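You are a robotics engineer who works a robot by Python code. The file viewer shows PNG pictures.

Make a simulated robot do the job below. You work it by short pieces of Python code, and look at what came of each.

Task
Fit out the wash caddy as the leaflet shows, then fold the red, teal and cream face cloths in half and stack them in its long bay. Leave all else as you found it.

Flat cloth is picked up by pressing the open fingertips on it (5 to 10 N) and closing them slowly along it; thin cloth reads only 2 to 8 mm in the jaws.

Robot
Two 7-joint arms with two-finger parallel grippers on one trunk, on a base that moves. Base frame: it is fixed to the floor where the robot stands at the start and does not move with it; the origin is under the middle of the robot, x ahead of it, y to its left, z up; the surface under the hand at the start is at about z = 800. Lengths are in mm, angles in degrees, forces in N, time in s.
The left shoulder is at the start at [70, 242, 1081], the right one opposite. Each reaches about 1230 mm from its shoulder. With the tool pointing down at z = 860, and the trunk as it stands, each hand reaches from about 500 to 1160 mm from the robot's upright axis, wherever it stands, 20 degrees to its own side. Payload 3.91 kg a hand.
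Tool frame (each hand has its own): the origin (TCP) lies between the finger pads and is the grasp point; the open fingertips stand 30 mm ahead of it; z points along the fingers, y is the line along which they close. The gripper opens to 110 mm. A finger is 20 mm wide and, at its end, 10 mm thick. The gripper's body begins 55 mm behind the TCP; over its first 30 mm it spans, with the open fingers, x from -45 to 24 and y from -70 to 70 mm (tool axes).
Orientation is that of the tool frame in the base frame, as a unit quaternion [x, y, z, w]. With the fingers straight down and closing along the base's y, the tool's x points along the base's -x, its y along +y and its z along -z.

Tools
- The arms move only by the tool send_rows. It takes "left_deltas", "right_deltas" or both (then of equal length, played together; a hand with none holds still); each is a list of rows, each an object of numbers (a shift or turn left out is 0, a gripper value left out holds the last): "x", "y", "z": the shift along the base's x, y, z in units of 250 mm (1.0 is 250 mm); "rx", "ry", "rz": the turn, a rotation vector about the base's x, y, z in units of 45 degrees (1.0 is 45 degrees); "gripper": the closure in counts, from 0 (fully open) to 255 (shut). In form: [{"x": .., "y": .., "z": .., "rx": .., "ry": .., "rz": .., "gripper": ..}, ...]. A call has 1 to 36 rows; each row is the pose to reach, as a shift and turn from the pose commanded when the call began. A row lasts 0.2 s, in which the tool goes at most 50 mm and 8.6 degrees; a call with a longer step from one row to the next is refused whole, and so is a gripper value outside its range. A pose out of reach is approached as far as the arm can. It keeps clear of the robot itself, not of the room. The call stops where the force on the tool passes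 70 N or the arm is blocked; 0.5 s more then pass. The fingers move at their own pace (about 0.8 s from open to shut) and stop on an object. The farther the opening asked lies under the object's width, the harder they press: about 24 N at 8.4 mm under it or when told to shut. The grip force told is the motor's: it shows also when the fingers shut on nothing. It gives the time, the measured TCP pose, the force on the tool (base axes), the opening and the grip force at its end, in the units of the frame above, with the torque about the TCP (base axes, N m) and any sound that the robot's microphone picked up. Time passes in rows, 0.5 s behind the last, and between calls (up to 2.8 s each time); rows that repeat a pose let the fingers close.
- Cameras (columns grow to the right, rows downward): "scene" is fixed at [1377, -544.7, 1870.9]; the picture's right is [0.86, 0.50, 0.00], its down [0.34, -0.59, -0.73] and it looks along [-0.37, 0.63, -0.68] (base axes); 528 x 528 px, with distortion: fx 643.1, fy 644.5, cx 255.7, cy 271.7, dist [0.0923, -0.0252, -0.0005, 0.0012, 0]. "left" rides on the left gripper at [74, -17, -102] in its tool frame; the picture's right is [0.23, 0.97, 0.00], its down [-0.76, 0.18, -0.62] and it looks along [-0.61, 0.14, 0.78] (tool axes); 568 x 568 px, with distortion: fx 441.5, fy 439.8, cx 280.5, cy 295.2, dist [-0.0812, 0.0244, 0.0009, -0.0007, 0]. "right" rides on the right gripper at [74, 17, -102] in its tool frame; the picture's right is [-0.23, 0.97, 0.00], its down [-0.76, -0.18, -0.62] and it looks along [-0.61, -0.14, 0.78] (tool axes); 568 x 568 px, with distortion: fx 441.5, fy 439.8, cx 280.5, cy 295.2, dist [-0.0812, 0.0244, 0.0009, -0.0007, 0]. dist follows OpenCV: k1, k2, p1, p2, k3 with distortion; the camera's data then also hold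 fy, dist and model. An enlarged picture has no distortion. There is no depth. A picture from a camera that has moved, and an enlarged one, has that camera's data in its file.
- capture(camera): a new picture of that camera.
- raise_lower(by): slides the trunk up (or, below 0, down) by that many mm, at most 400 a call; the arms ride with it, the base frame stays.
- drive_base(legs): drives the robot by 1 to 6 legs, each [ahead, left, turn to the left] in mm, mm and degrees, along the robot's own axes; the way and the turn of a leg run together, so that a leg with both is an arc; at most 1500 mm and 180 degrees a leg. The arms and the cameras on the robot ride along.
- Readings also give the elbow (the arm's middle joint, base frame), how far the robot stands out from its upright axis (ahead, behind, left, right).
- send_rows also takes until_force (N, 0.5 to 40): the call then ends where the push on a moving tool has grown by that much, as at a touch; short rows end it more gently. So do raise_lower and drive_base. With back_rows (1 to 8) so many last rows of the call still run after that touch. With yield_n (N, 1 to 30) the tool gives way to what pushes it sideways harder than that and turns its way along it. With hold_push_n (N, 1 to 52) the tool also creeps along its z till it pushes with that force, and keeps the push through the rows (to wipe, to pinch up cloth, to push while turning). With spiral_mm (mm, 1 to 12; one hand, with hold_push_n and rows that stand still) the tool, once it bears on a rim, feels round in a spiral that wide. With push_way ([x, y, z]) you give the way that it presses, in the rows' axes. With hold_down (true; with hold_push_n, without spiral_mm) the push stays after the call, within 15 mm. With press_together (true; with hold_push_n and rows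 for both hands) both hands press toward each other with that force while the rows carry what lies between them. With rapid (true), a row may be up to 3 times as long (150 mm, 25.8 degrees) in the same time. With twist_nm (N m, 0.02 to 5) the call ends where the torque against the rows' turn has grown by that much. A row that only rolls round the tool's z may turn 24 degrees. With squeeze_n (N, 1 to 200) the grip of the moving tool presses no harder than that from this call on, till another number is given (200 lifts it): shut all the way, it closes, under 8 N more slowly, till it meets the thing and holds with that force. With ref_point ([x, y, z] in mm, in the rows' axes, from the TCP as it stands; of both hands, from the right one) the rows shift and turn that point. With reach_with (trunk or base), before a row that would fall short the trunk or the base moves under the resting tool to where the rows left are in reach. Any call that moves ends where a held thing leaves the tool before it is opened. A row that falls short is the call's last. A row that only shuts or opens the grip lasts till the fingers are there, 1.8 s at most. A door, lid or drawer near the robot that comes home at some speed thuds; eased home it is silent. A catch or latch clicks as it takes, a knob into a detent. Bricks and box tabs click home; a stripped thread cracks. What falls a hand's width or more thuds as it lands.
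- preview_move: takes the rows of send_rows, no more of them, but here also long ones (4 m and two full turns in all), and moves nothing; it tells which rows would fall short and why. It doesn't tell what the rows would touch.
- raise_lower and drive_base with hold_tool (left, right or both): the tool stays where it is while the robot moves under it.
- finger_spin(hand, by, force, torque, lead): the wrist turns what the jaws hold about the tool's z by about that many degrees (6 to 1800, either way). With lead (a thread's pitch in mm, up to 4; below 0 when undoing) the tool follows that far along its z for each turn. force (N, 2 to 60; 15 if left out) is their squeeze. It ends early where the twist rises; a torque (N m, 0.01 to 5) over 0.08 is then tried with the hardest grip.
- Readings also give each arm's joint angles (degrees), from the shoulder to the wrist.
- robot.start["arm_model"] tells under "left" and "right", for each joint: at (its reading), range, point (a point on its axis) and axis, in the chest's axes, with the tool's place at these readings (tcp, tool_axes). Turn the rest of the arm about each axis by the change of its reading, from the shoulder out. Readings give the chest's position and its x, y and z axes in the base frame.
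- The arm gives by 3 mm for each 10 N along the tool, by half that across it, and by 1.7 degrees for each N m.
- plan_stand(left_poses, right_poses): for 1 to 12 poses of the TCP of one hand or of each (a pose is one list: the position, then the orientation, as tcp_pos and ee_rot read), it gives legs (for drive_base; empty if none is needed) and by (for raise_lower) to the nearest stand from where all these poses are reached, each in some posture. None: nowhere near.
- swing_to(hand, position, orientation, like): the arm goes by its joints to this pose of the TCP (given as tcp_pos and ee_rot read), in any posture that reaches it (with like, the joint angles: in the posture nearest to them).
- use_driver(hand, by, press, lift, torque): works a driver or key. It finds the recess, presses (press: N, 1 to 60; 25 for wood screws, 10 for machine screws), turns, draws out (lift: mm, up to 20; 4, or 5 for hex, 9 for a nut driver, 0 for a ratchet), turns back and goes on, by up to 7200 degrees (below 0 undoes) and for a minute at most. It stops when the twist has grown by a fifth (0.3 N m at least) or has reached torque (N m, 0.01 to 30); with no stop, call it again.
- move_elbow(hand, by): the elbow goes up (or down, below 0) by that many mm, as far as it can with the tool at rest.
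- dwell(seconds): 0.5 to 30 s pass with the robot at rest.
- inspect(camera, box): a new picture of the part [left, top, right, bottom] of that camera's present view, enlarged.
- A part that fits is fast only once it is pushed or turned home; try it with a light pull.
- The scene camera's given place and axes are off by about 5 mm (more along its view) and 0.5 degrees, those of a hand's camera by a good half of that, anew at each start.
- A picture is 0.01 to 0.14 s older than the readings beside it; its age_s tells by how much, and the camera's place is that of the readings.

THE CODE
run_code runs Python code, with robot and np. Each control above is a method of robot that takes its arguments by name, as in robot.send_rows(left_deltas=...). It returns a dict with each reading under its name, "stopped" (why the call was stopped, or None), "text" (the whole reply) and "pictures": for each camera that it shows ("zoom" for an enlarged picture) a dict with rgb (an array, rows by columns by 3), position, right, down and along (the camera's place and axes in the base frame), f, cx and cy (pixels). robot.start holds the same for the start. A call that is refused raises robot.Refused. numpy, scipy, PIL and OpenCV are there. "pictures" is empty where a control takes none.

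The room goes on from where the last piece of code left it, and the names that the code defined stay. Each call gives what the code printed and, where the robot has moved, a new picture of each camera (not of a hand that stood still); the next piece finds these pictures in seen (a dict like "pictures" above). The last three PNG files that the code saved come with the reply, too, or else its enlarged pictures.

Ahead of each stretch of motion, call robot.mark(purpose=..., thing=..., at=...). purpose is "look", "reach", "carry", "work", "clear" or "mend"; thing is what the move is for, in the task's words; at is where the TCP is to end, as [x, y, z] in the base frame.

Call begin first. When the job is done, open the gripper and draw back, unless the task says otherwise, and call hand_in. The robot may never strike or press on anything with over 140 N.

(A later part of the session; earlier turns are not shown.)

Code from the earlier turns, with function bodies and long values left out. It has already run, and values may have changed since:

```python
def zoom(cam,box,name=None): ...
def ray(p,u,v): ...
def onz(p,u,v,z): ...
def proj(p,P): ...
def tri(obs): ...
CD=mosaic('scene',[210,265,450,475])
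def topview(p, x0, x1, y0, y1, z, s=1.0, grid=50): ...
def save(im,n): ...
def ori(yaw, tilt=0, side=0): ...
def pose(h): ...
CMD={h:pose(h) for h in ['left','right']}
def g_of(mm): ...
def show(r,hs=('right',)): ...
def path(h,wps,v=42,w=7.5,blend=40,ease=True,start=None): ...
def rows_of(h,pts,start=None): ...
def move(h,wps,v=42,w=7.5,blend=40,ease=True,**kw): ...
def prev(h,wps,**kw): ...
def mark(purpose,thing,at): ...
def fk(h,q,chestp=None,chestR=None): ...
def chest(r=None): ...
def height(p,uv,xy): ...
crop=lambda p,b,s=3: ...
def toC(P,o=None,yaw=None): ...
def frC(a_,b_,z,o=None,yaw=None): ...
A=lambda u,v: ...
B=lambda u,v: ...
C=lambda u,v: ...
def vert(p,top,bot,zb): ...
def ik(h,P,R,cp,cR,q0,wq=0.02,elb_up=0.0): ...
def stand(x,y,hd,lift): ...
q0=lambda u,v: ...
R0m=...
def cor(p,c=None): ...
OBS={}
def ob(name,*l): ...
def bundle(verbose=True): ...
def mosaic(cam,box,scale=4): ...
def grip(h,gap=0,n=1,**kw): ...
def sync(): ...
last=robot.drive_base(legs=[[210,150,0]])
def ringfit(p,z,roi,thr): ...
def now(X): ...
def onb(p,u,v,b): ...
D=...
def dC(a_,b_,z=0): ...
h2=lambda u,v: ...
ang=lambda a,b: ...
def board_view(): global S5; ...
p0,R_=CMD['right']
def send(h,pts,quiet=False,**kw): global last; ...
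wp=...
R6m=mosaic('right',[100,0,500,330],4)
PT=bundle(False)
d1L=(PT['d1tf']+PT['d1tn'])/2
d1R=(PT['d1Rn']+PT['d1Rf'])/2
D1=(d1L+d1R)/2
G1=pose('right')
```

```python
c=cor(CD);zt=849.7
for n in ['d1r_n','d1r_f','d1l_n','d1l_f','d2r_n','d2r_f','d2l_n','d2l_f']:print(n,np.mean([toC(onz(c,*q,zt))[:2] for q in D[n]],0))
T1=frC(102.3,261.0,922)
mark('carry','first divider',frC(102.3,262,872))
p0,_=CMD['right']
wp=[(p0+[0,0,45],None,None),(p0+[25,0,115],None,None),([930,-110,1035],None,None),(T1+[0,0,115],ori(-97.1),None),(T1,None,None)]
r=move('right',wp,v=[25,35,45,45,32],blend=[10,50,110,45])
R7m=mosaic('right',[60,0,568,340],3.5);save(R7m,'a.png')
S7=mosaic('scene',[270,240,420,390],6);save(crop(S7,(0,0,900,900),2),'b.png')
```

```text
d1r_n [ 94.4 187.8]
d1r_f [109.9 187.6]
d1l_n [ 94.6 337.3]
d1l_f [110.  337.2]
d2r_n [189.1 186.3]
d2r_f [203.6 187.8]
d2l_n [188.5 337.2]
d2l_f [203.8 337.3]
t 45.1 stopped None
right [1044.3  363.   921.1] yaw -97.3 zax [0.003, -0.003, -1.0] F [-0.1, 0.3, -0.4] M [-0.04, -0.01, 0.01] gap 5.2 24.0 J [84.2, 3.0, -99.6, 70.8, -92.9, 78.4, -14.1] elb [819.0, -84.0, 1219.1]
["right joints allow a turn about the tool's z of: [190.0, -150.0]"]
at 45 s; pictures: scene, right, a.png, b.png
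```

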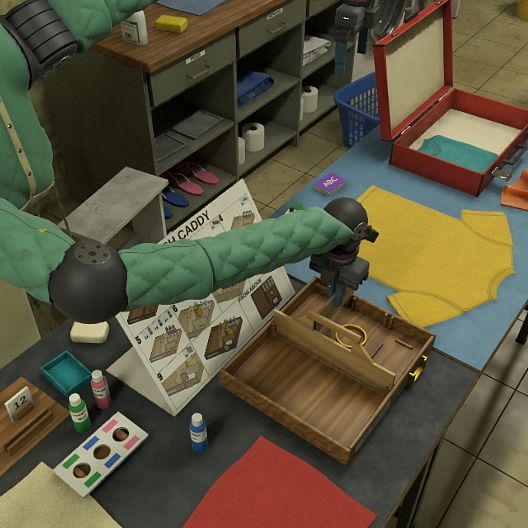

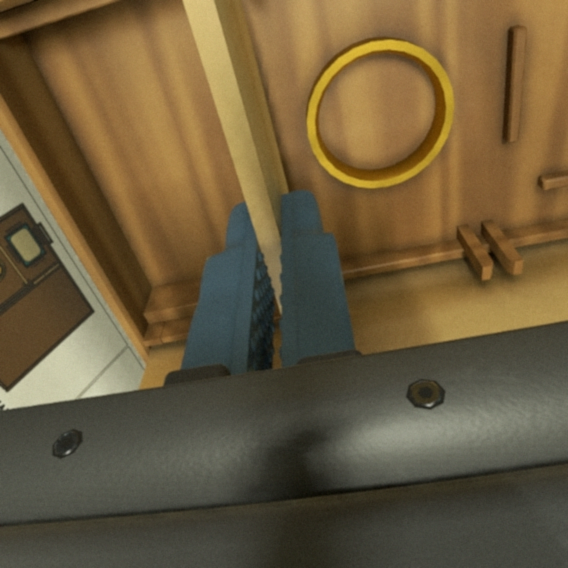

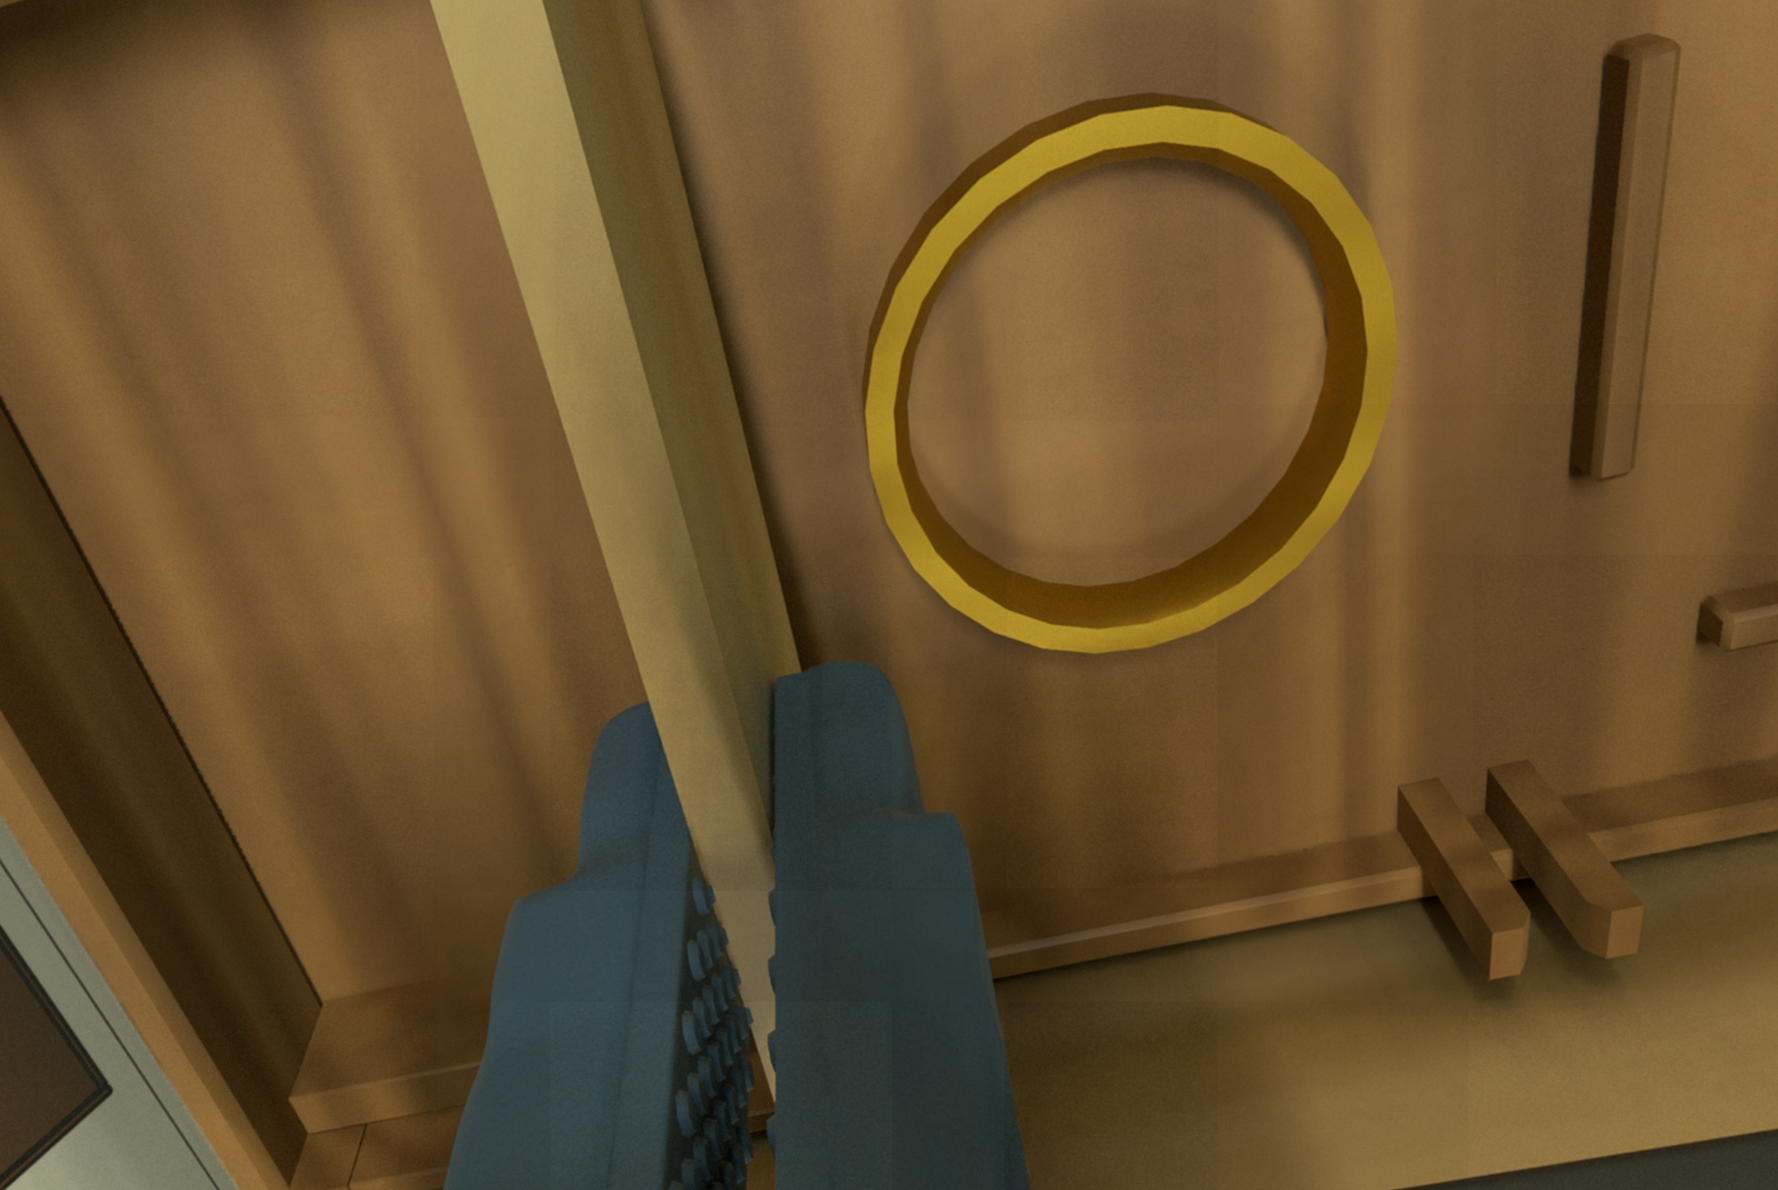

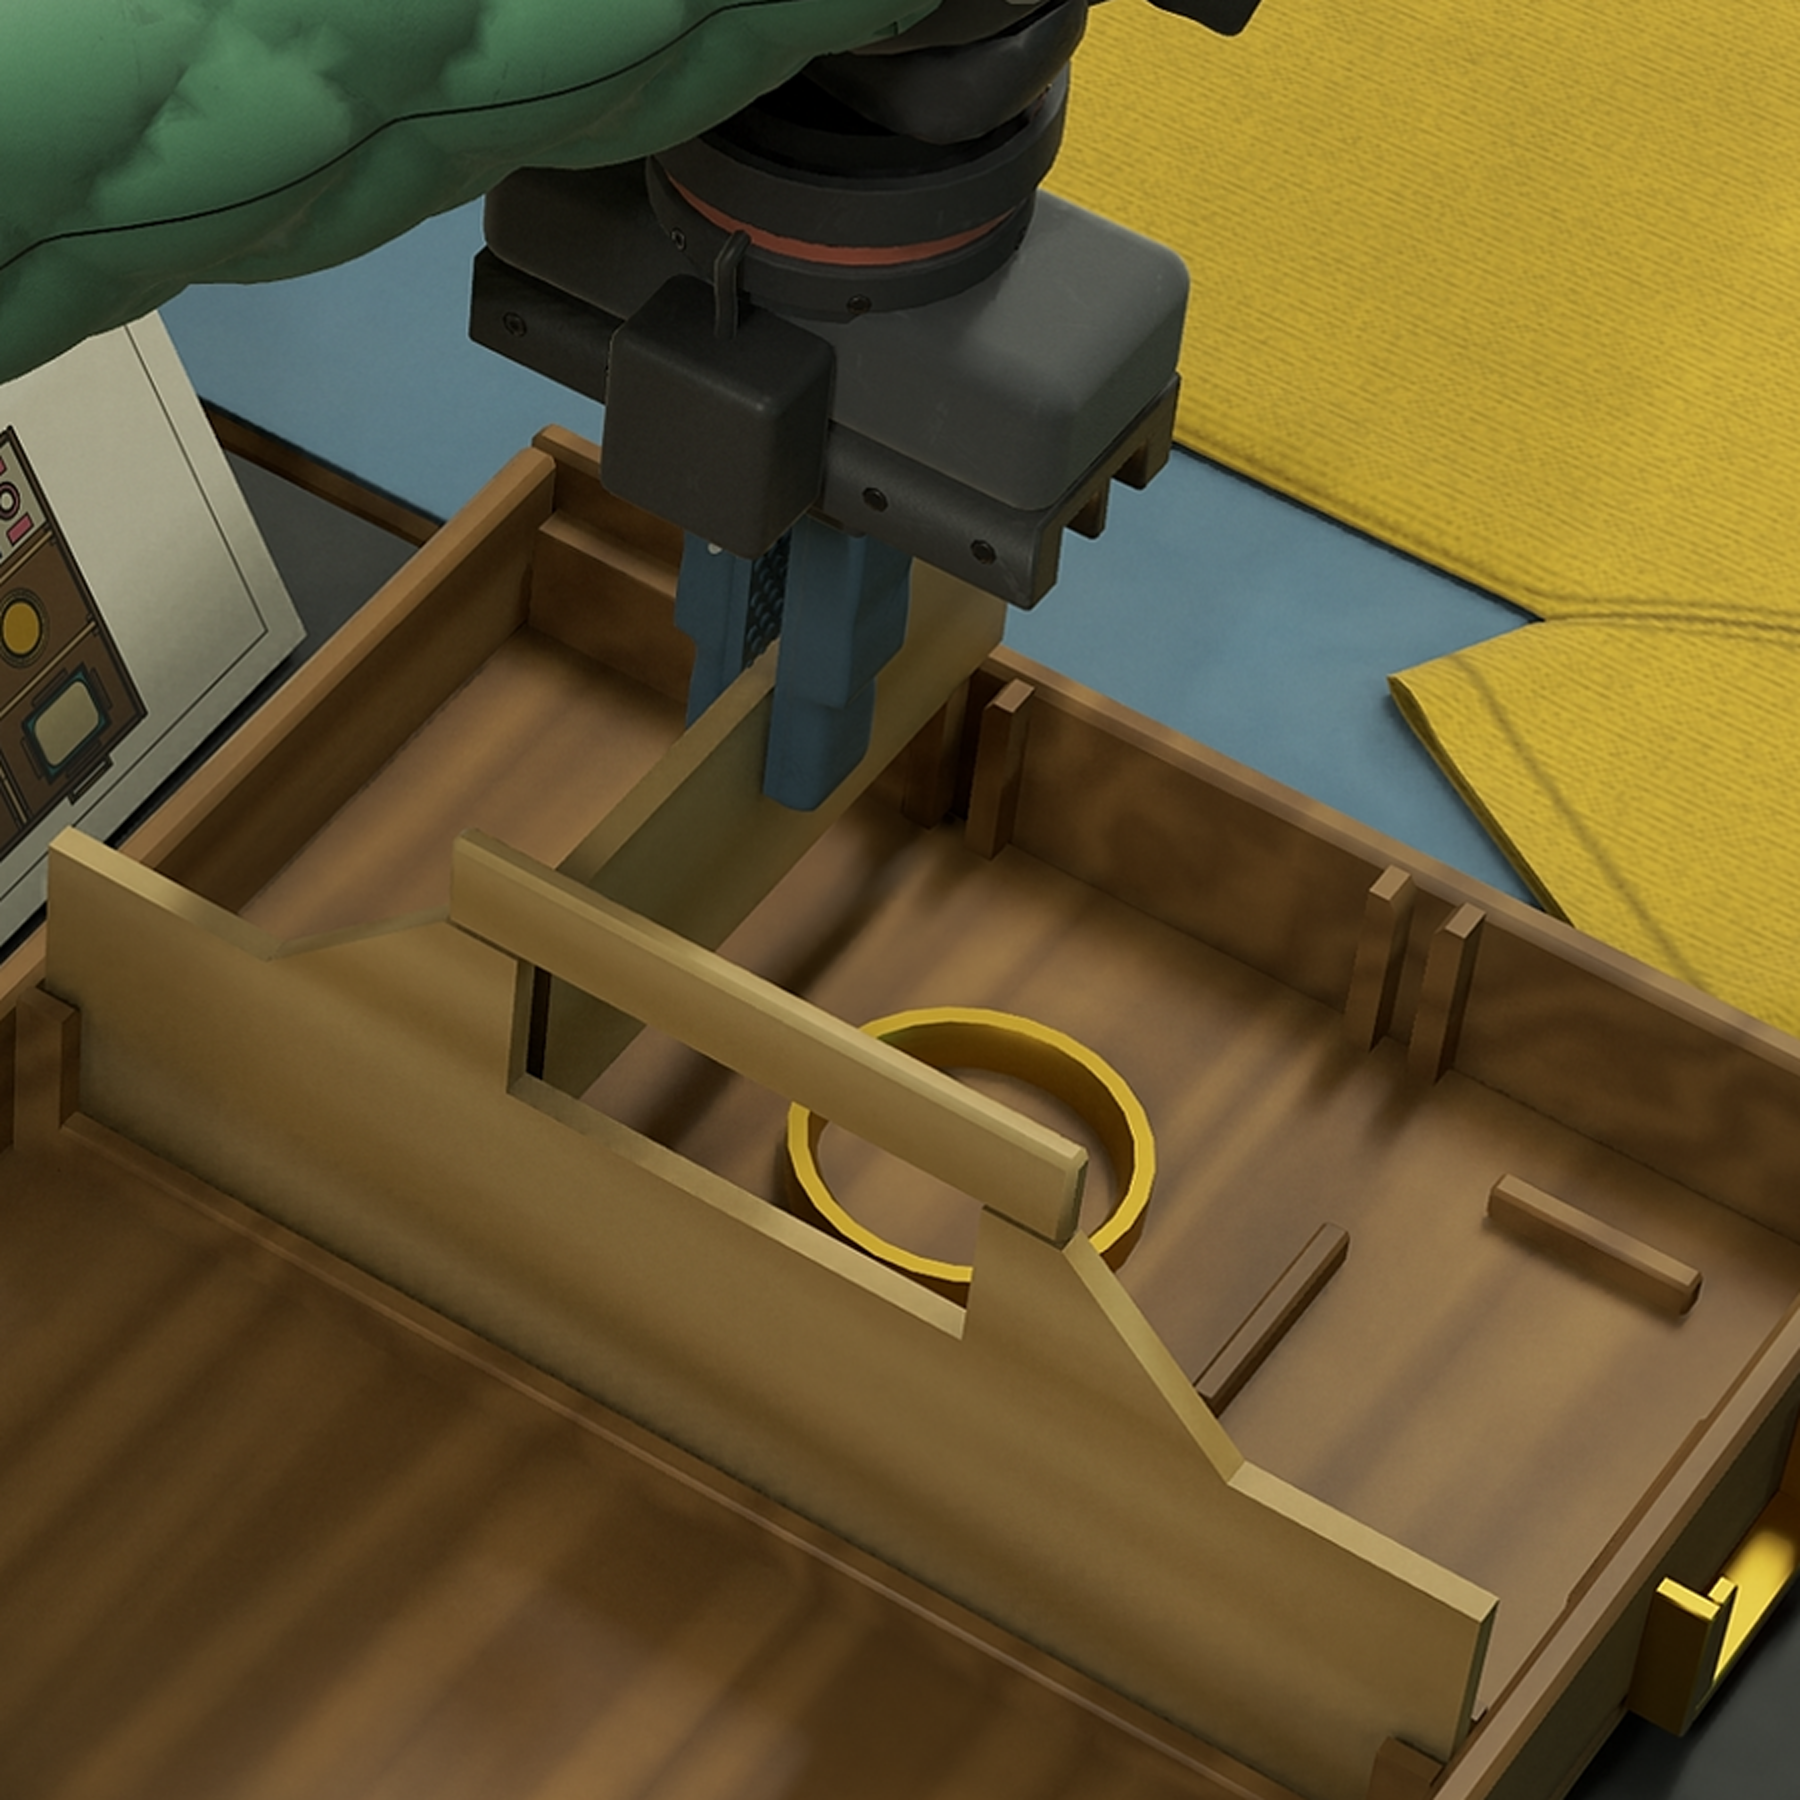

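```python
print('check',[toC(onz(cor(R7m),*q,849.7)) for q in [(1489,980),(1520,974),(1524,929),(1643,906)]],[toC(PT[n]) for n in ['c_d2rn1','c_d2rn2','c_d2rn3','c_d2rf3']])
ob('c_d2rn1',(R7m,1489,980));ob('c_d2rn2',(R7m,1520,974));ob('c_d2rn3',(R7m,1524,929));ob('c_d2rf3',(R7m,1643,906))
PT=bundle(False)
print([toC(PT[n]) for n in ['c_d2rn1','c_d2rn2','c_d2rn3','c_d2rf3']])
def ona(p,u,v,a):
    o,d=ray(p,u,v);oc=toC(o);dc=toC(o+d)-oc;return oc+dc*(a-oc[0])/dc[0]
p,R=pose('right');print('tcp',toC(p))
def held(X,G):
    p,R=pose('right');return R.apply(G[1].inv().apply(np.array(X)-G[0]))+p
for n in ['d1tf','d1tn','d1Rn','d1Rf']:print(n,toC(held(PT[n],G1)))
c=cor(S7)
for a in [104,105,106]:print(a,[ona(c,*h2(*q),a) for q in [(1002,640),(582,1098),(583,878),(775,688)]])
c=cor(CD)
for n in ['d1r_n','d1r_f','d1l_n','d1l_f']:print(n,np.mean([toC(onz(c,*q,zt))[:2] for q in D[n]],0))
c=cor(R7m);print('hand cam top edges',[toC(onz(c,*q,p[2]-3)) for q in [(431,0),(543,0),(650,700),(742,700)]])
```

```text
check [array([186.6, 183.4, 849.7]), array([190.7, 183.5, 849.7]), array([190.7, 191.3, 849.7]), array([206. , 191.5, 849.7])] [array([186.3, 183.8, 849.6]), array([190.8, 183.7, 850. ]), array([190.7, 191.5, 850. ]), array([205.5, 191.7, 849.6])]
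scene [1.22, -0.61, 2.81, -0.25, 0.05, 0.09]
left [0.02, -0.4, -2.76, 0.01, 0.07, -0.04]
right [1.39, 0.84, 4.21, -0.02, -0.1, -0.09]
[array([186.3, 183.7, 849.8]), array([190.7, 183.7, 850. ]), array([190.6, 191.5, 850. ]), array([205.6, 191.6, 849.8])]
tcp [101.5 260.7 921.1]
d1tf [105.  338.8 916.4]
d1tn [ 99.  339.2 917.4]
d1Rn [ 98.4 183.8 918.7]
d1Rf [104.2 183.6 919. ]
104 [array([104. , 341.1, 857.7]), array([104. , 199. , 857.8]), array([104. , 191.8, 919.9]), array([104. , 253.1, 916. ])]
105 [array([105., 339., 860.]), array([105. , 197.2, 860.1]), array([105. , 190.1, 922. ]), array([105. , 251.2, 918.1])]
106 [array([106. , 336.8, 862.3]), array([106. , 195.4, 862.4]), array([106. , 188.3, 924.2]), array([106. , 249.3, 920.3])]
d1r_n [ 94.4 187.8]
d1r_f [109.9 187.6]
d1l_n [ 94.5 337.2]
d1l_f [109.9 337.2]
hand cam top edges [array([ 98.6, 326.9, 918.1]), array([104.7, 325.4, 918.1]), array([ 98.6, 283.1, 918.1]), array([105.1, 281.6, 918.1])]
at 45 s; pictures: none, as the robot has not moved
```

```python
p0,R_=CMD['right'];R_=ori(-97.0)
wp=[(p0+dC(0.6,0,-6),R_,None),(p0+dC(0.6,0.2,-18),None,None),(p0+dC(0.6,1.1,-30),None,None),(p0+dC(0.6,1.1,-57),None,None)]
r=move('right',wp,v=5,blend=0,ease=False,until_force=12)
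print(toC(pose('right')[0]))
S7=mosaic('scene',[270,260,420,390],6);save(crop(S7,(0,0,900,780),2),'b.png')
```

```text
t 48.2 stopped stopped in row 12 (right hand): the force on the tool changed by as much as was asked; the commanded pose now lies on the row's line, as far along as the tool got
right [1045.7  364.6  872.8] yaw -97.3 zax [0.001, -0.002, -1.0] F [0.4, -0.6, 3.0] M [-0.14, -0.03, 0.03] gap 5.2 24.2 J [81.7, 1.8, -101.6, 68.1, -94.0, 75.6, -15.2] elb [815.0, -73.0, 1195.0]
["right joints allow a turn about the tool's z of: [190.0, -150.0]", "stopped in row 12 (right hand): the force on the tool changed by as much as was asked; the commanded pose now lies on the row's line, as far along as the tool got"]
[102.6 262.5 872.8]
at 48 s; pictures: scene, right, b.png
```

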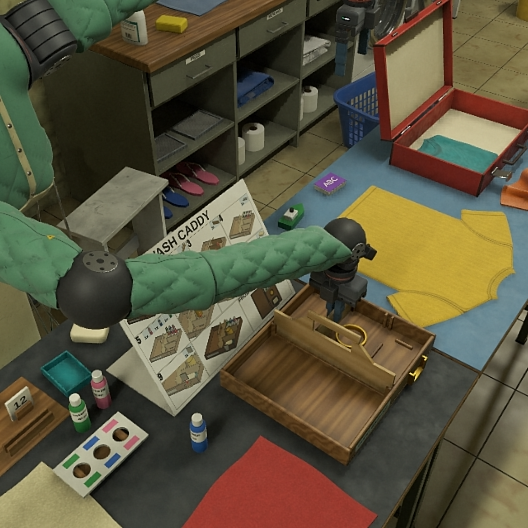

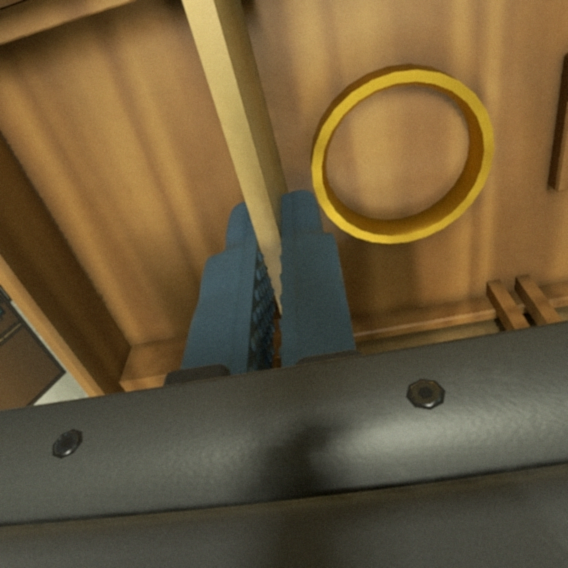

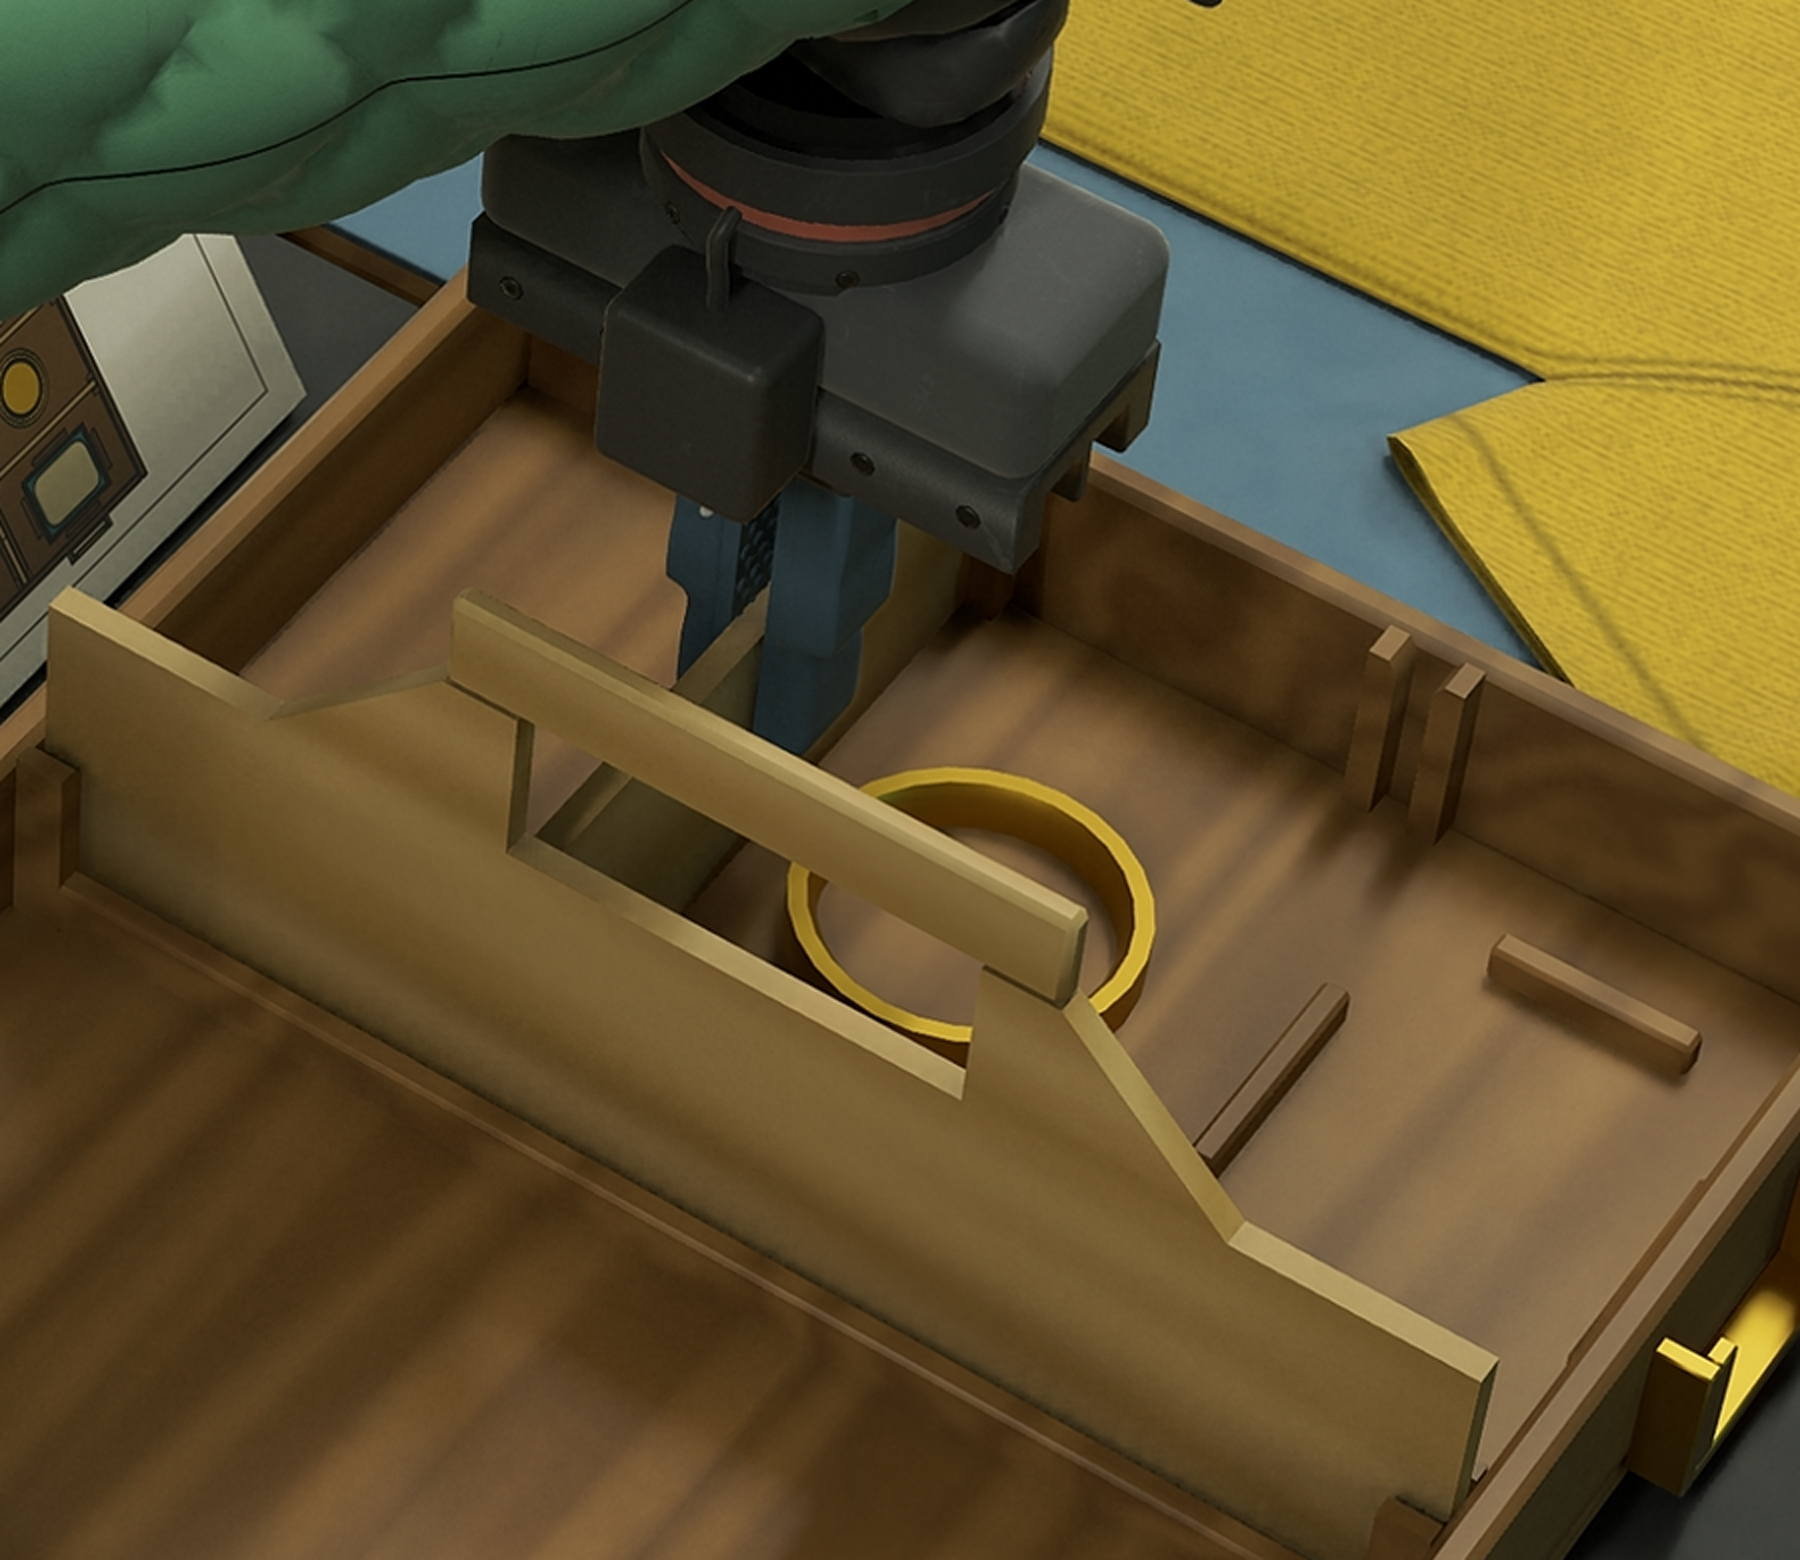

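```python
p0,R_=CMD['right']
mark('clear','first divider',p0+[0,0,130])
r=send('right',[(p0,R_,28)],quiet=True)
d2L=(PT['d2Ln']+PT['d2Lf'])/2;d2R=PT['d2Rf']-(PT['d2Lf']-PT['d2Ln'])/2;D2=(d2L+d2R)/2;D2[2]=869;print(D2)
mark('reach','second divider',D2)
wp=[(p0+[0,0,150],None,None),([930,-120,1030],None,None),(D2+[0,0,115],ori(-96.2),None),(D2+[0.5,0,0],None,None)]
r=move('right',wp,v=[38,46,46,32],blend=[45,110,50])
r=grip('right',0)
G1=pose('right')
```

```text
[ 645.8 -322.7  869. ]
t 55.2 stopped None
right [ 645.9 -322.8  868.7] yaw -96.2 zax [0.006, -0.0, -1.0] F [-0.1, 0.4, 0.1] M [-0.05, -0.01, 0.0] gap 28.2 0.0 J [78.0, 91.0, -109.3, 133.5, -113.1, 67.3, -36.6] elb [303.0, -633.0, 1264.0]
["right joints allow a turn about the tool's z of: [200.0, -130.0]"]
t 56.0 stopped None
right [ 646.  -323.   868.7] yaw -96.2 zax [0.004, -0.002, -1.0] F [-0.4, 0.3, 0.2] M [-0.05, 0.0, 0.0] gap 5.2 24.1 J [78.0, 91.0, -109.3, 133.5, -113.0, 67.4, -36.6] elb [303.0, -633.0, 1264.0]
["right joints allow a turn about the tool's z of: [200.0, -130.0]"]
at 56 s; pictures: scene, right
```

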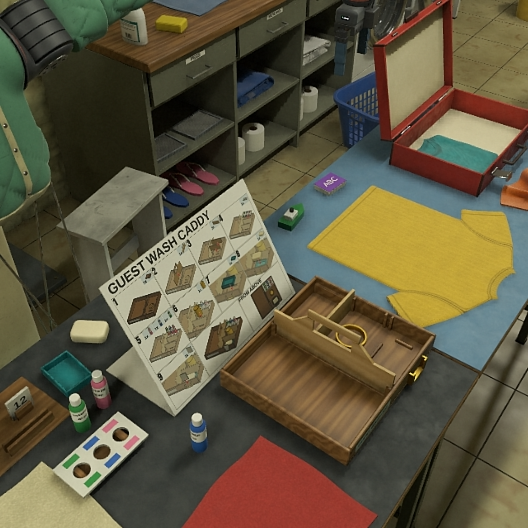

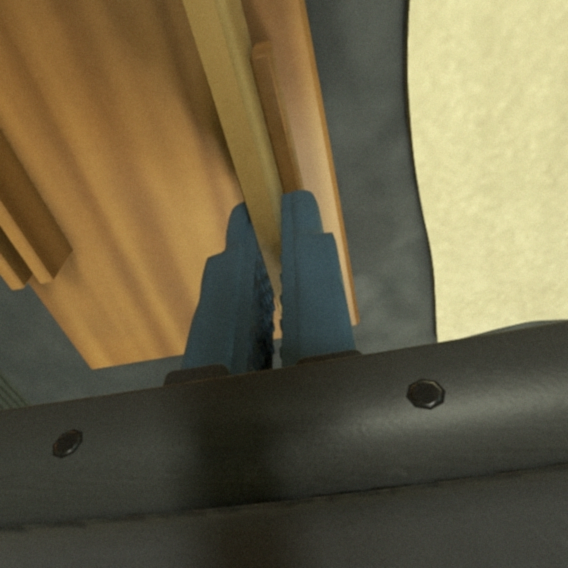

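```python
T2=frC(196.8,261.3,922)
mark('carry','second divider',frC(196.3,262,872))
p0,_=CMD['right']
wp=[(p0+[0,0,45],None,None),(p0+[25,0,110],None,None),([930,-150,1030],None,None),(T2+[0,0,118],ori(-97.0),None),(T2,None,None)]
r=move('right',wp,v=[25,35,45,45,32],blend=[10,50,130,45])
S8=mosaic('scene',[300,260,430,400],6);save(crop(S8,(0,0,780,840),2),'b.png')
p,R=pose('right');print('tcp',toC(p))
for n in ['d2Lf','d2Ln','d2Rf']:print(n,toC(held(PT[n],G1)))
```

```text
t 62.3 stopped None
right [1138.7  352.1  921. ] yaw -96.6 zax [0.006, -0.0, -1.0] F [-0.1, 0.3, -0.2] M [-0.03, -0.01, 0.0] gap 5.2 24.2 J [83.5, -2.2, -98.7, 52.5, -90.6, 78.7, -28.1] elb [815.0, -35.0, 1214.0]
["right joints allow a turn about the tool's z of: [200.0, -140.0]"]
tcp [196.5 261.6 921. ]
d2Lf [198.5 339.1 918.8]
d2Ln [192.7 339.5 918.9]
d2Rf [199.7 184.3 919.3]
at 62 s; pictures: scene, right, b.png
```

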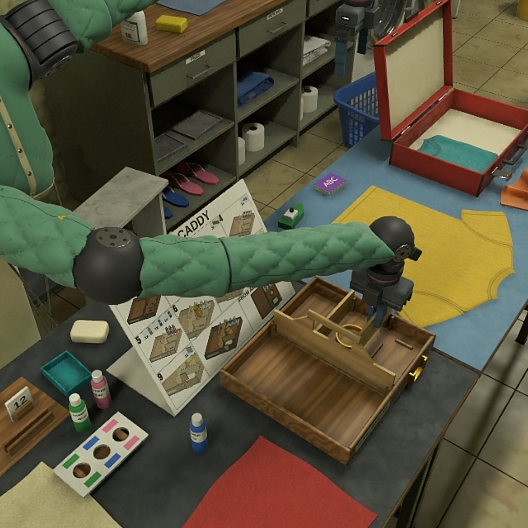

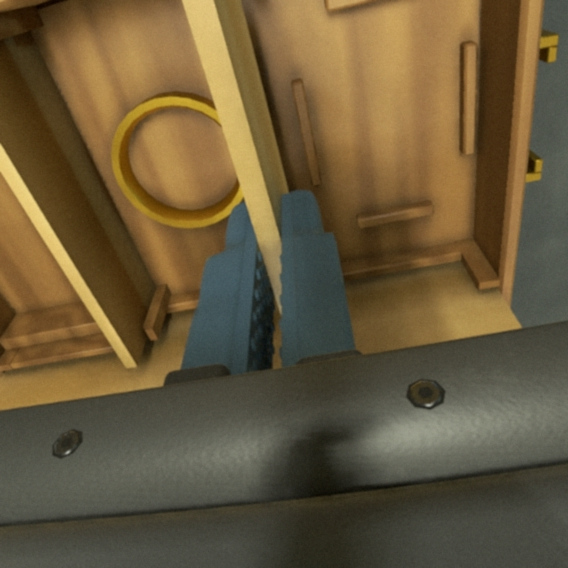

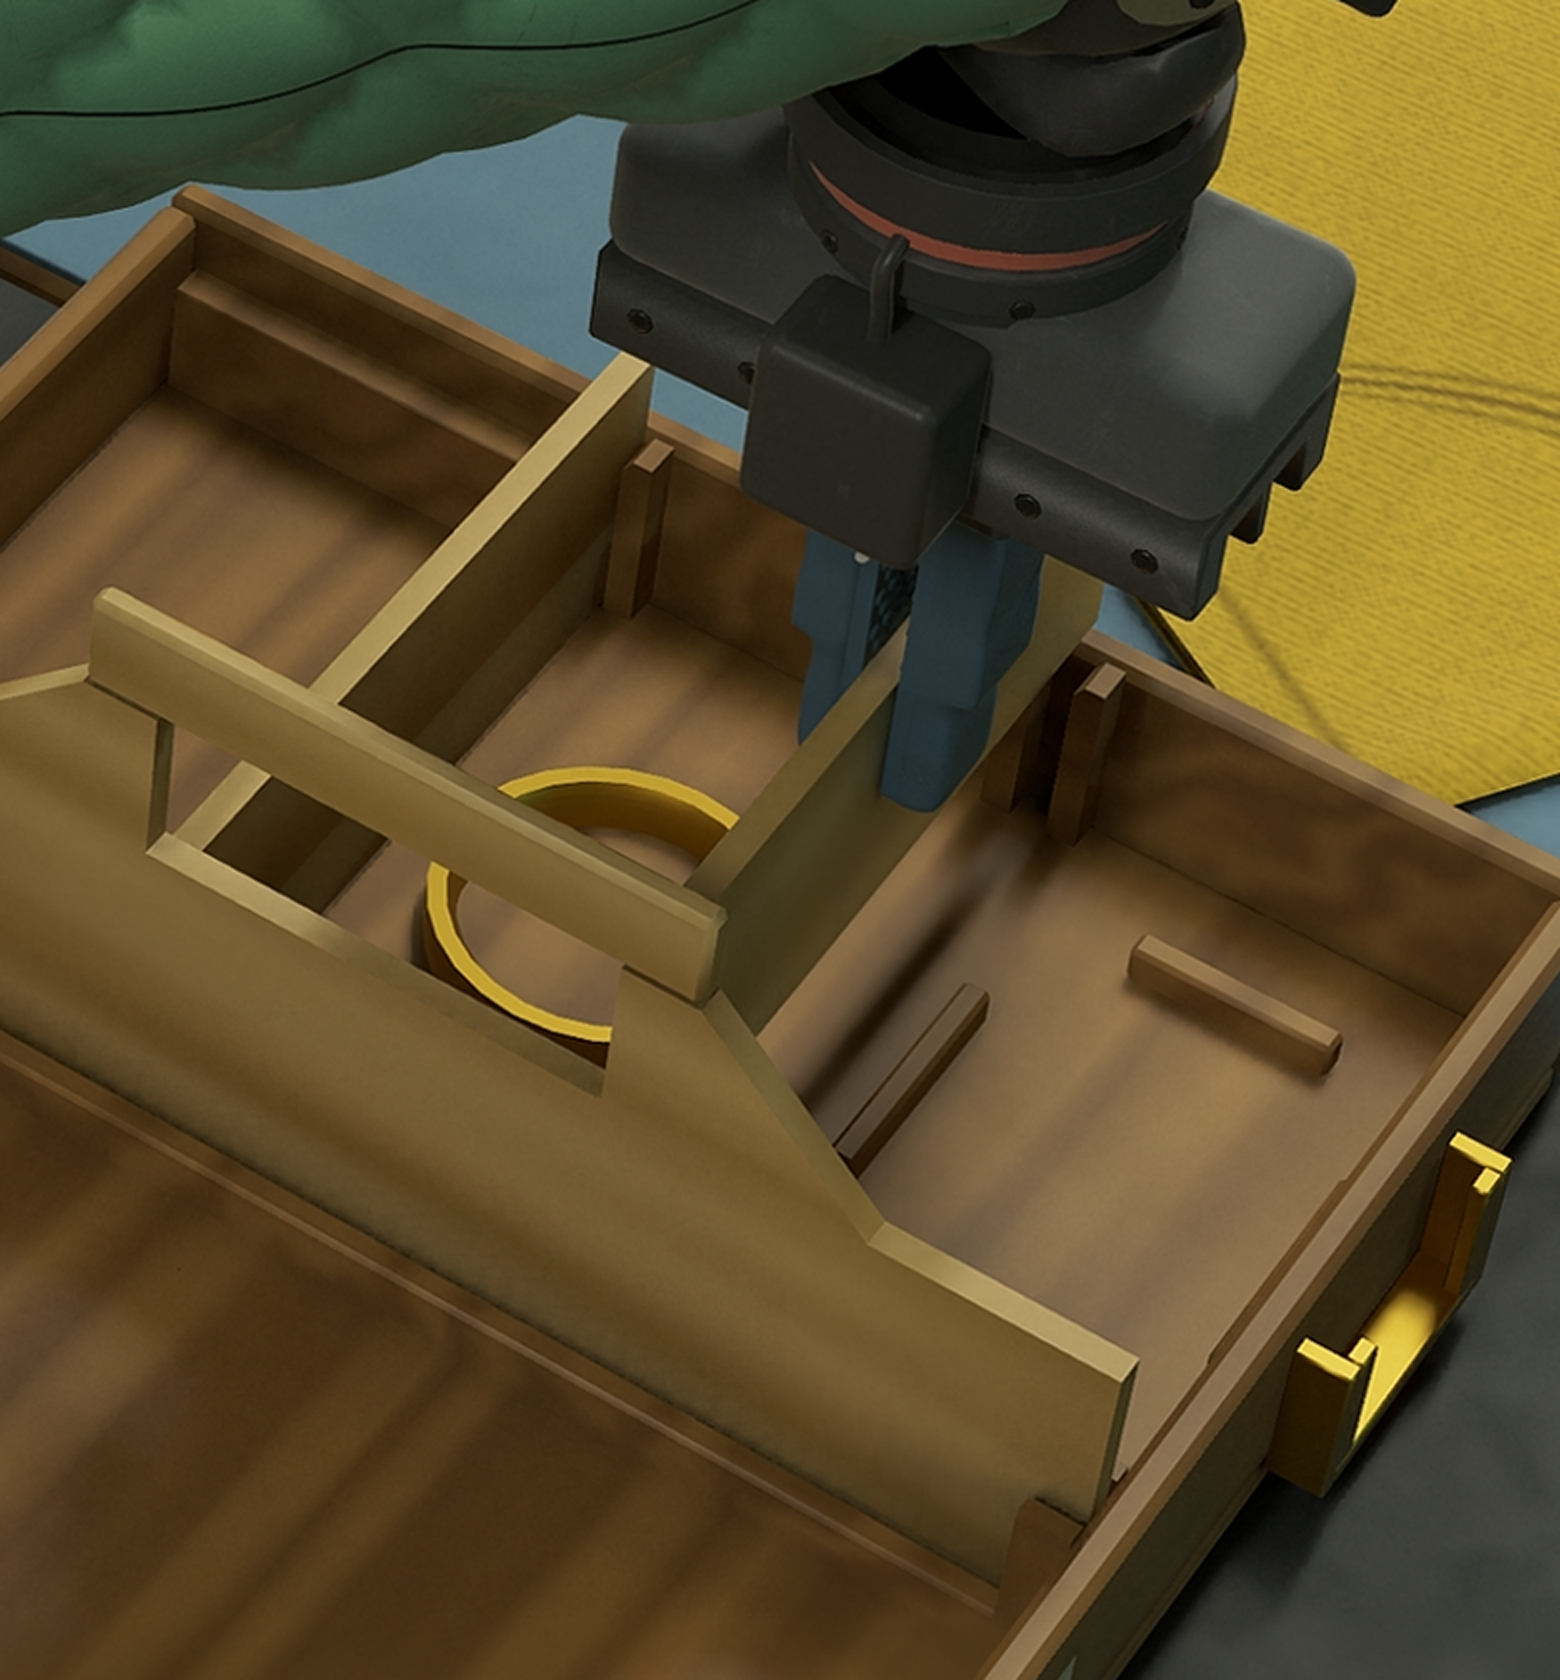

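```python
print(onz(cor(S8),*h2(1096,618),860),toC(onz(cor(S8),*h2(1096,618),860)))
R8m=mosaic('right',[270,0,568,300],5);save(R8m,'a.png')
p0,R_=CMD['right'];R_=ori(-97.2)
wp=[(p0+dC(-0.2,-0.3,-6),R_,None),(p0+dC(-0.2,-0.2,-18),None,None),(p0+dC(-0.2,0.6,-30),None,None),(p0+dC(-0.2,0.6,-57),None,None)]
r=move('right',wp,v=5,blend=0,ease=False,until_force=12)
print(toC(pose('right')[0]))
```

```text
[1150.5  430.1  860. ] [198.6 340.4 860. ]
t 65.3 stopped stopped in row 12 (right hand): the force on the tool changed by as much as was asked; the commanded pose now lies on the row's line, as far along as the tool got
right [1138.5  353.9  878.1] yaw -97.0 zax [0.005, -0.006, -1.0] F [0.6, 4.7, 2.3] M [-0.02, -0.09, 0.04] gap 5.2 23.7 J [81.0, -3.5, -99.7, 49.7, -91.7, 76.7, -28.9] elb [811.0, -23.0, 1190.0]
["right joints allow a turn about the tool's z of: [200.0, -140.0]", "stopped in row 12 (right hand): the force on the tool changed by as much as was asked; the commanded pose now lies on the row's line, as far along as the tool got"]
[196.1 263.4 878.1]
at 65 s; pictures: scene, right, a.png
```

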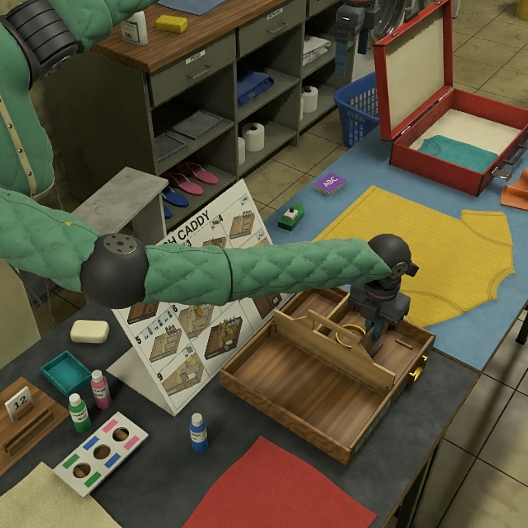

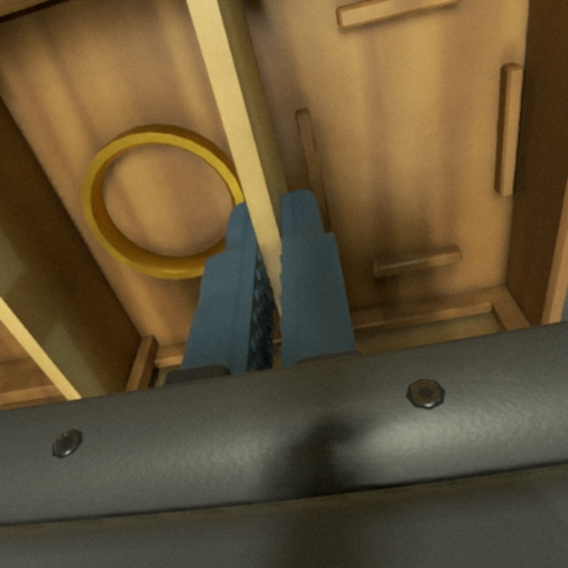

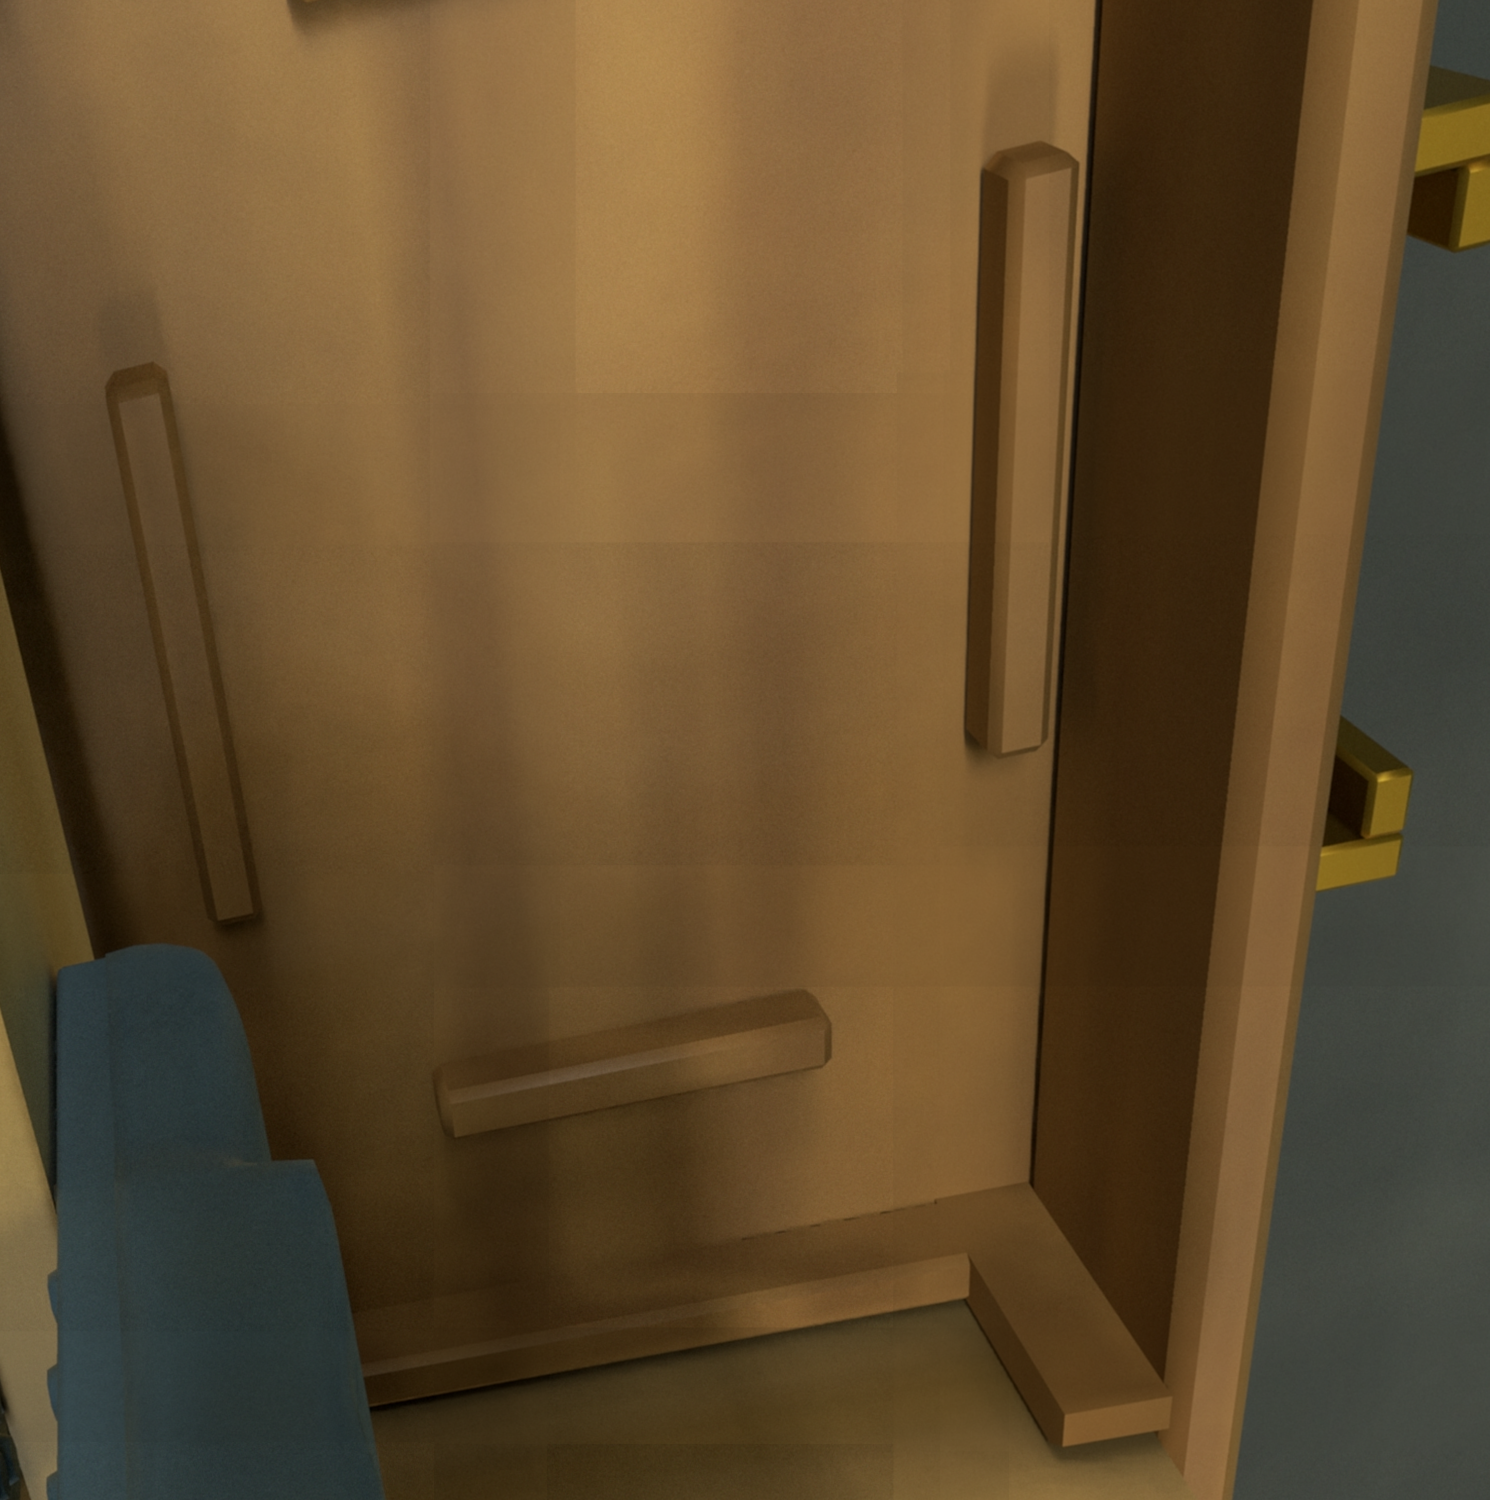

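```python
S9=mosaic('scene',[320,290,430,400],6);save(crop(S9,(0,0,660,660),2),'b.png')
R9m=mosaic('right',[60,0,460,400],3.5);save(R9m,'a.png')
print(last['right_force'],last['right_moment'])
```

```text
[0.6, 4.7, 2.3] [-0.02, -0.09, 0.04]
at 65 s; pictures: b.png, a.png
```

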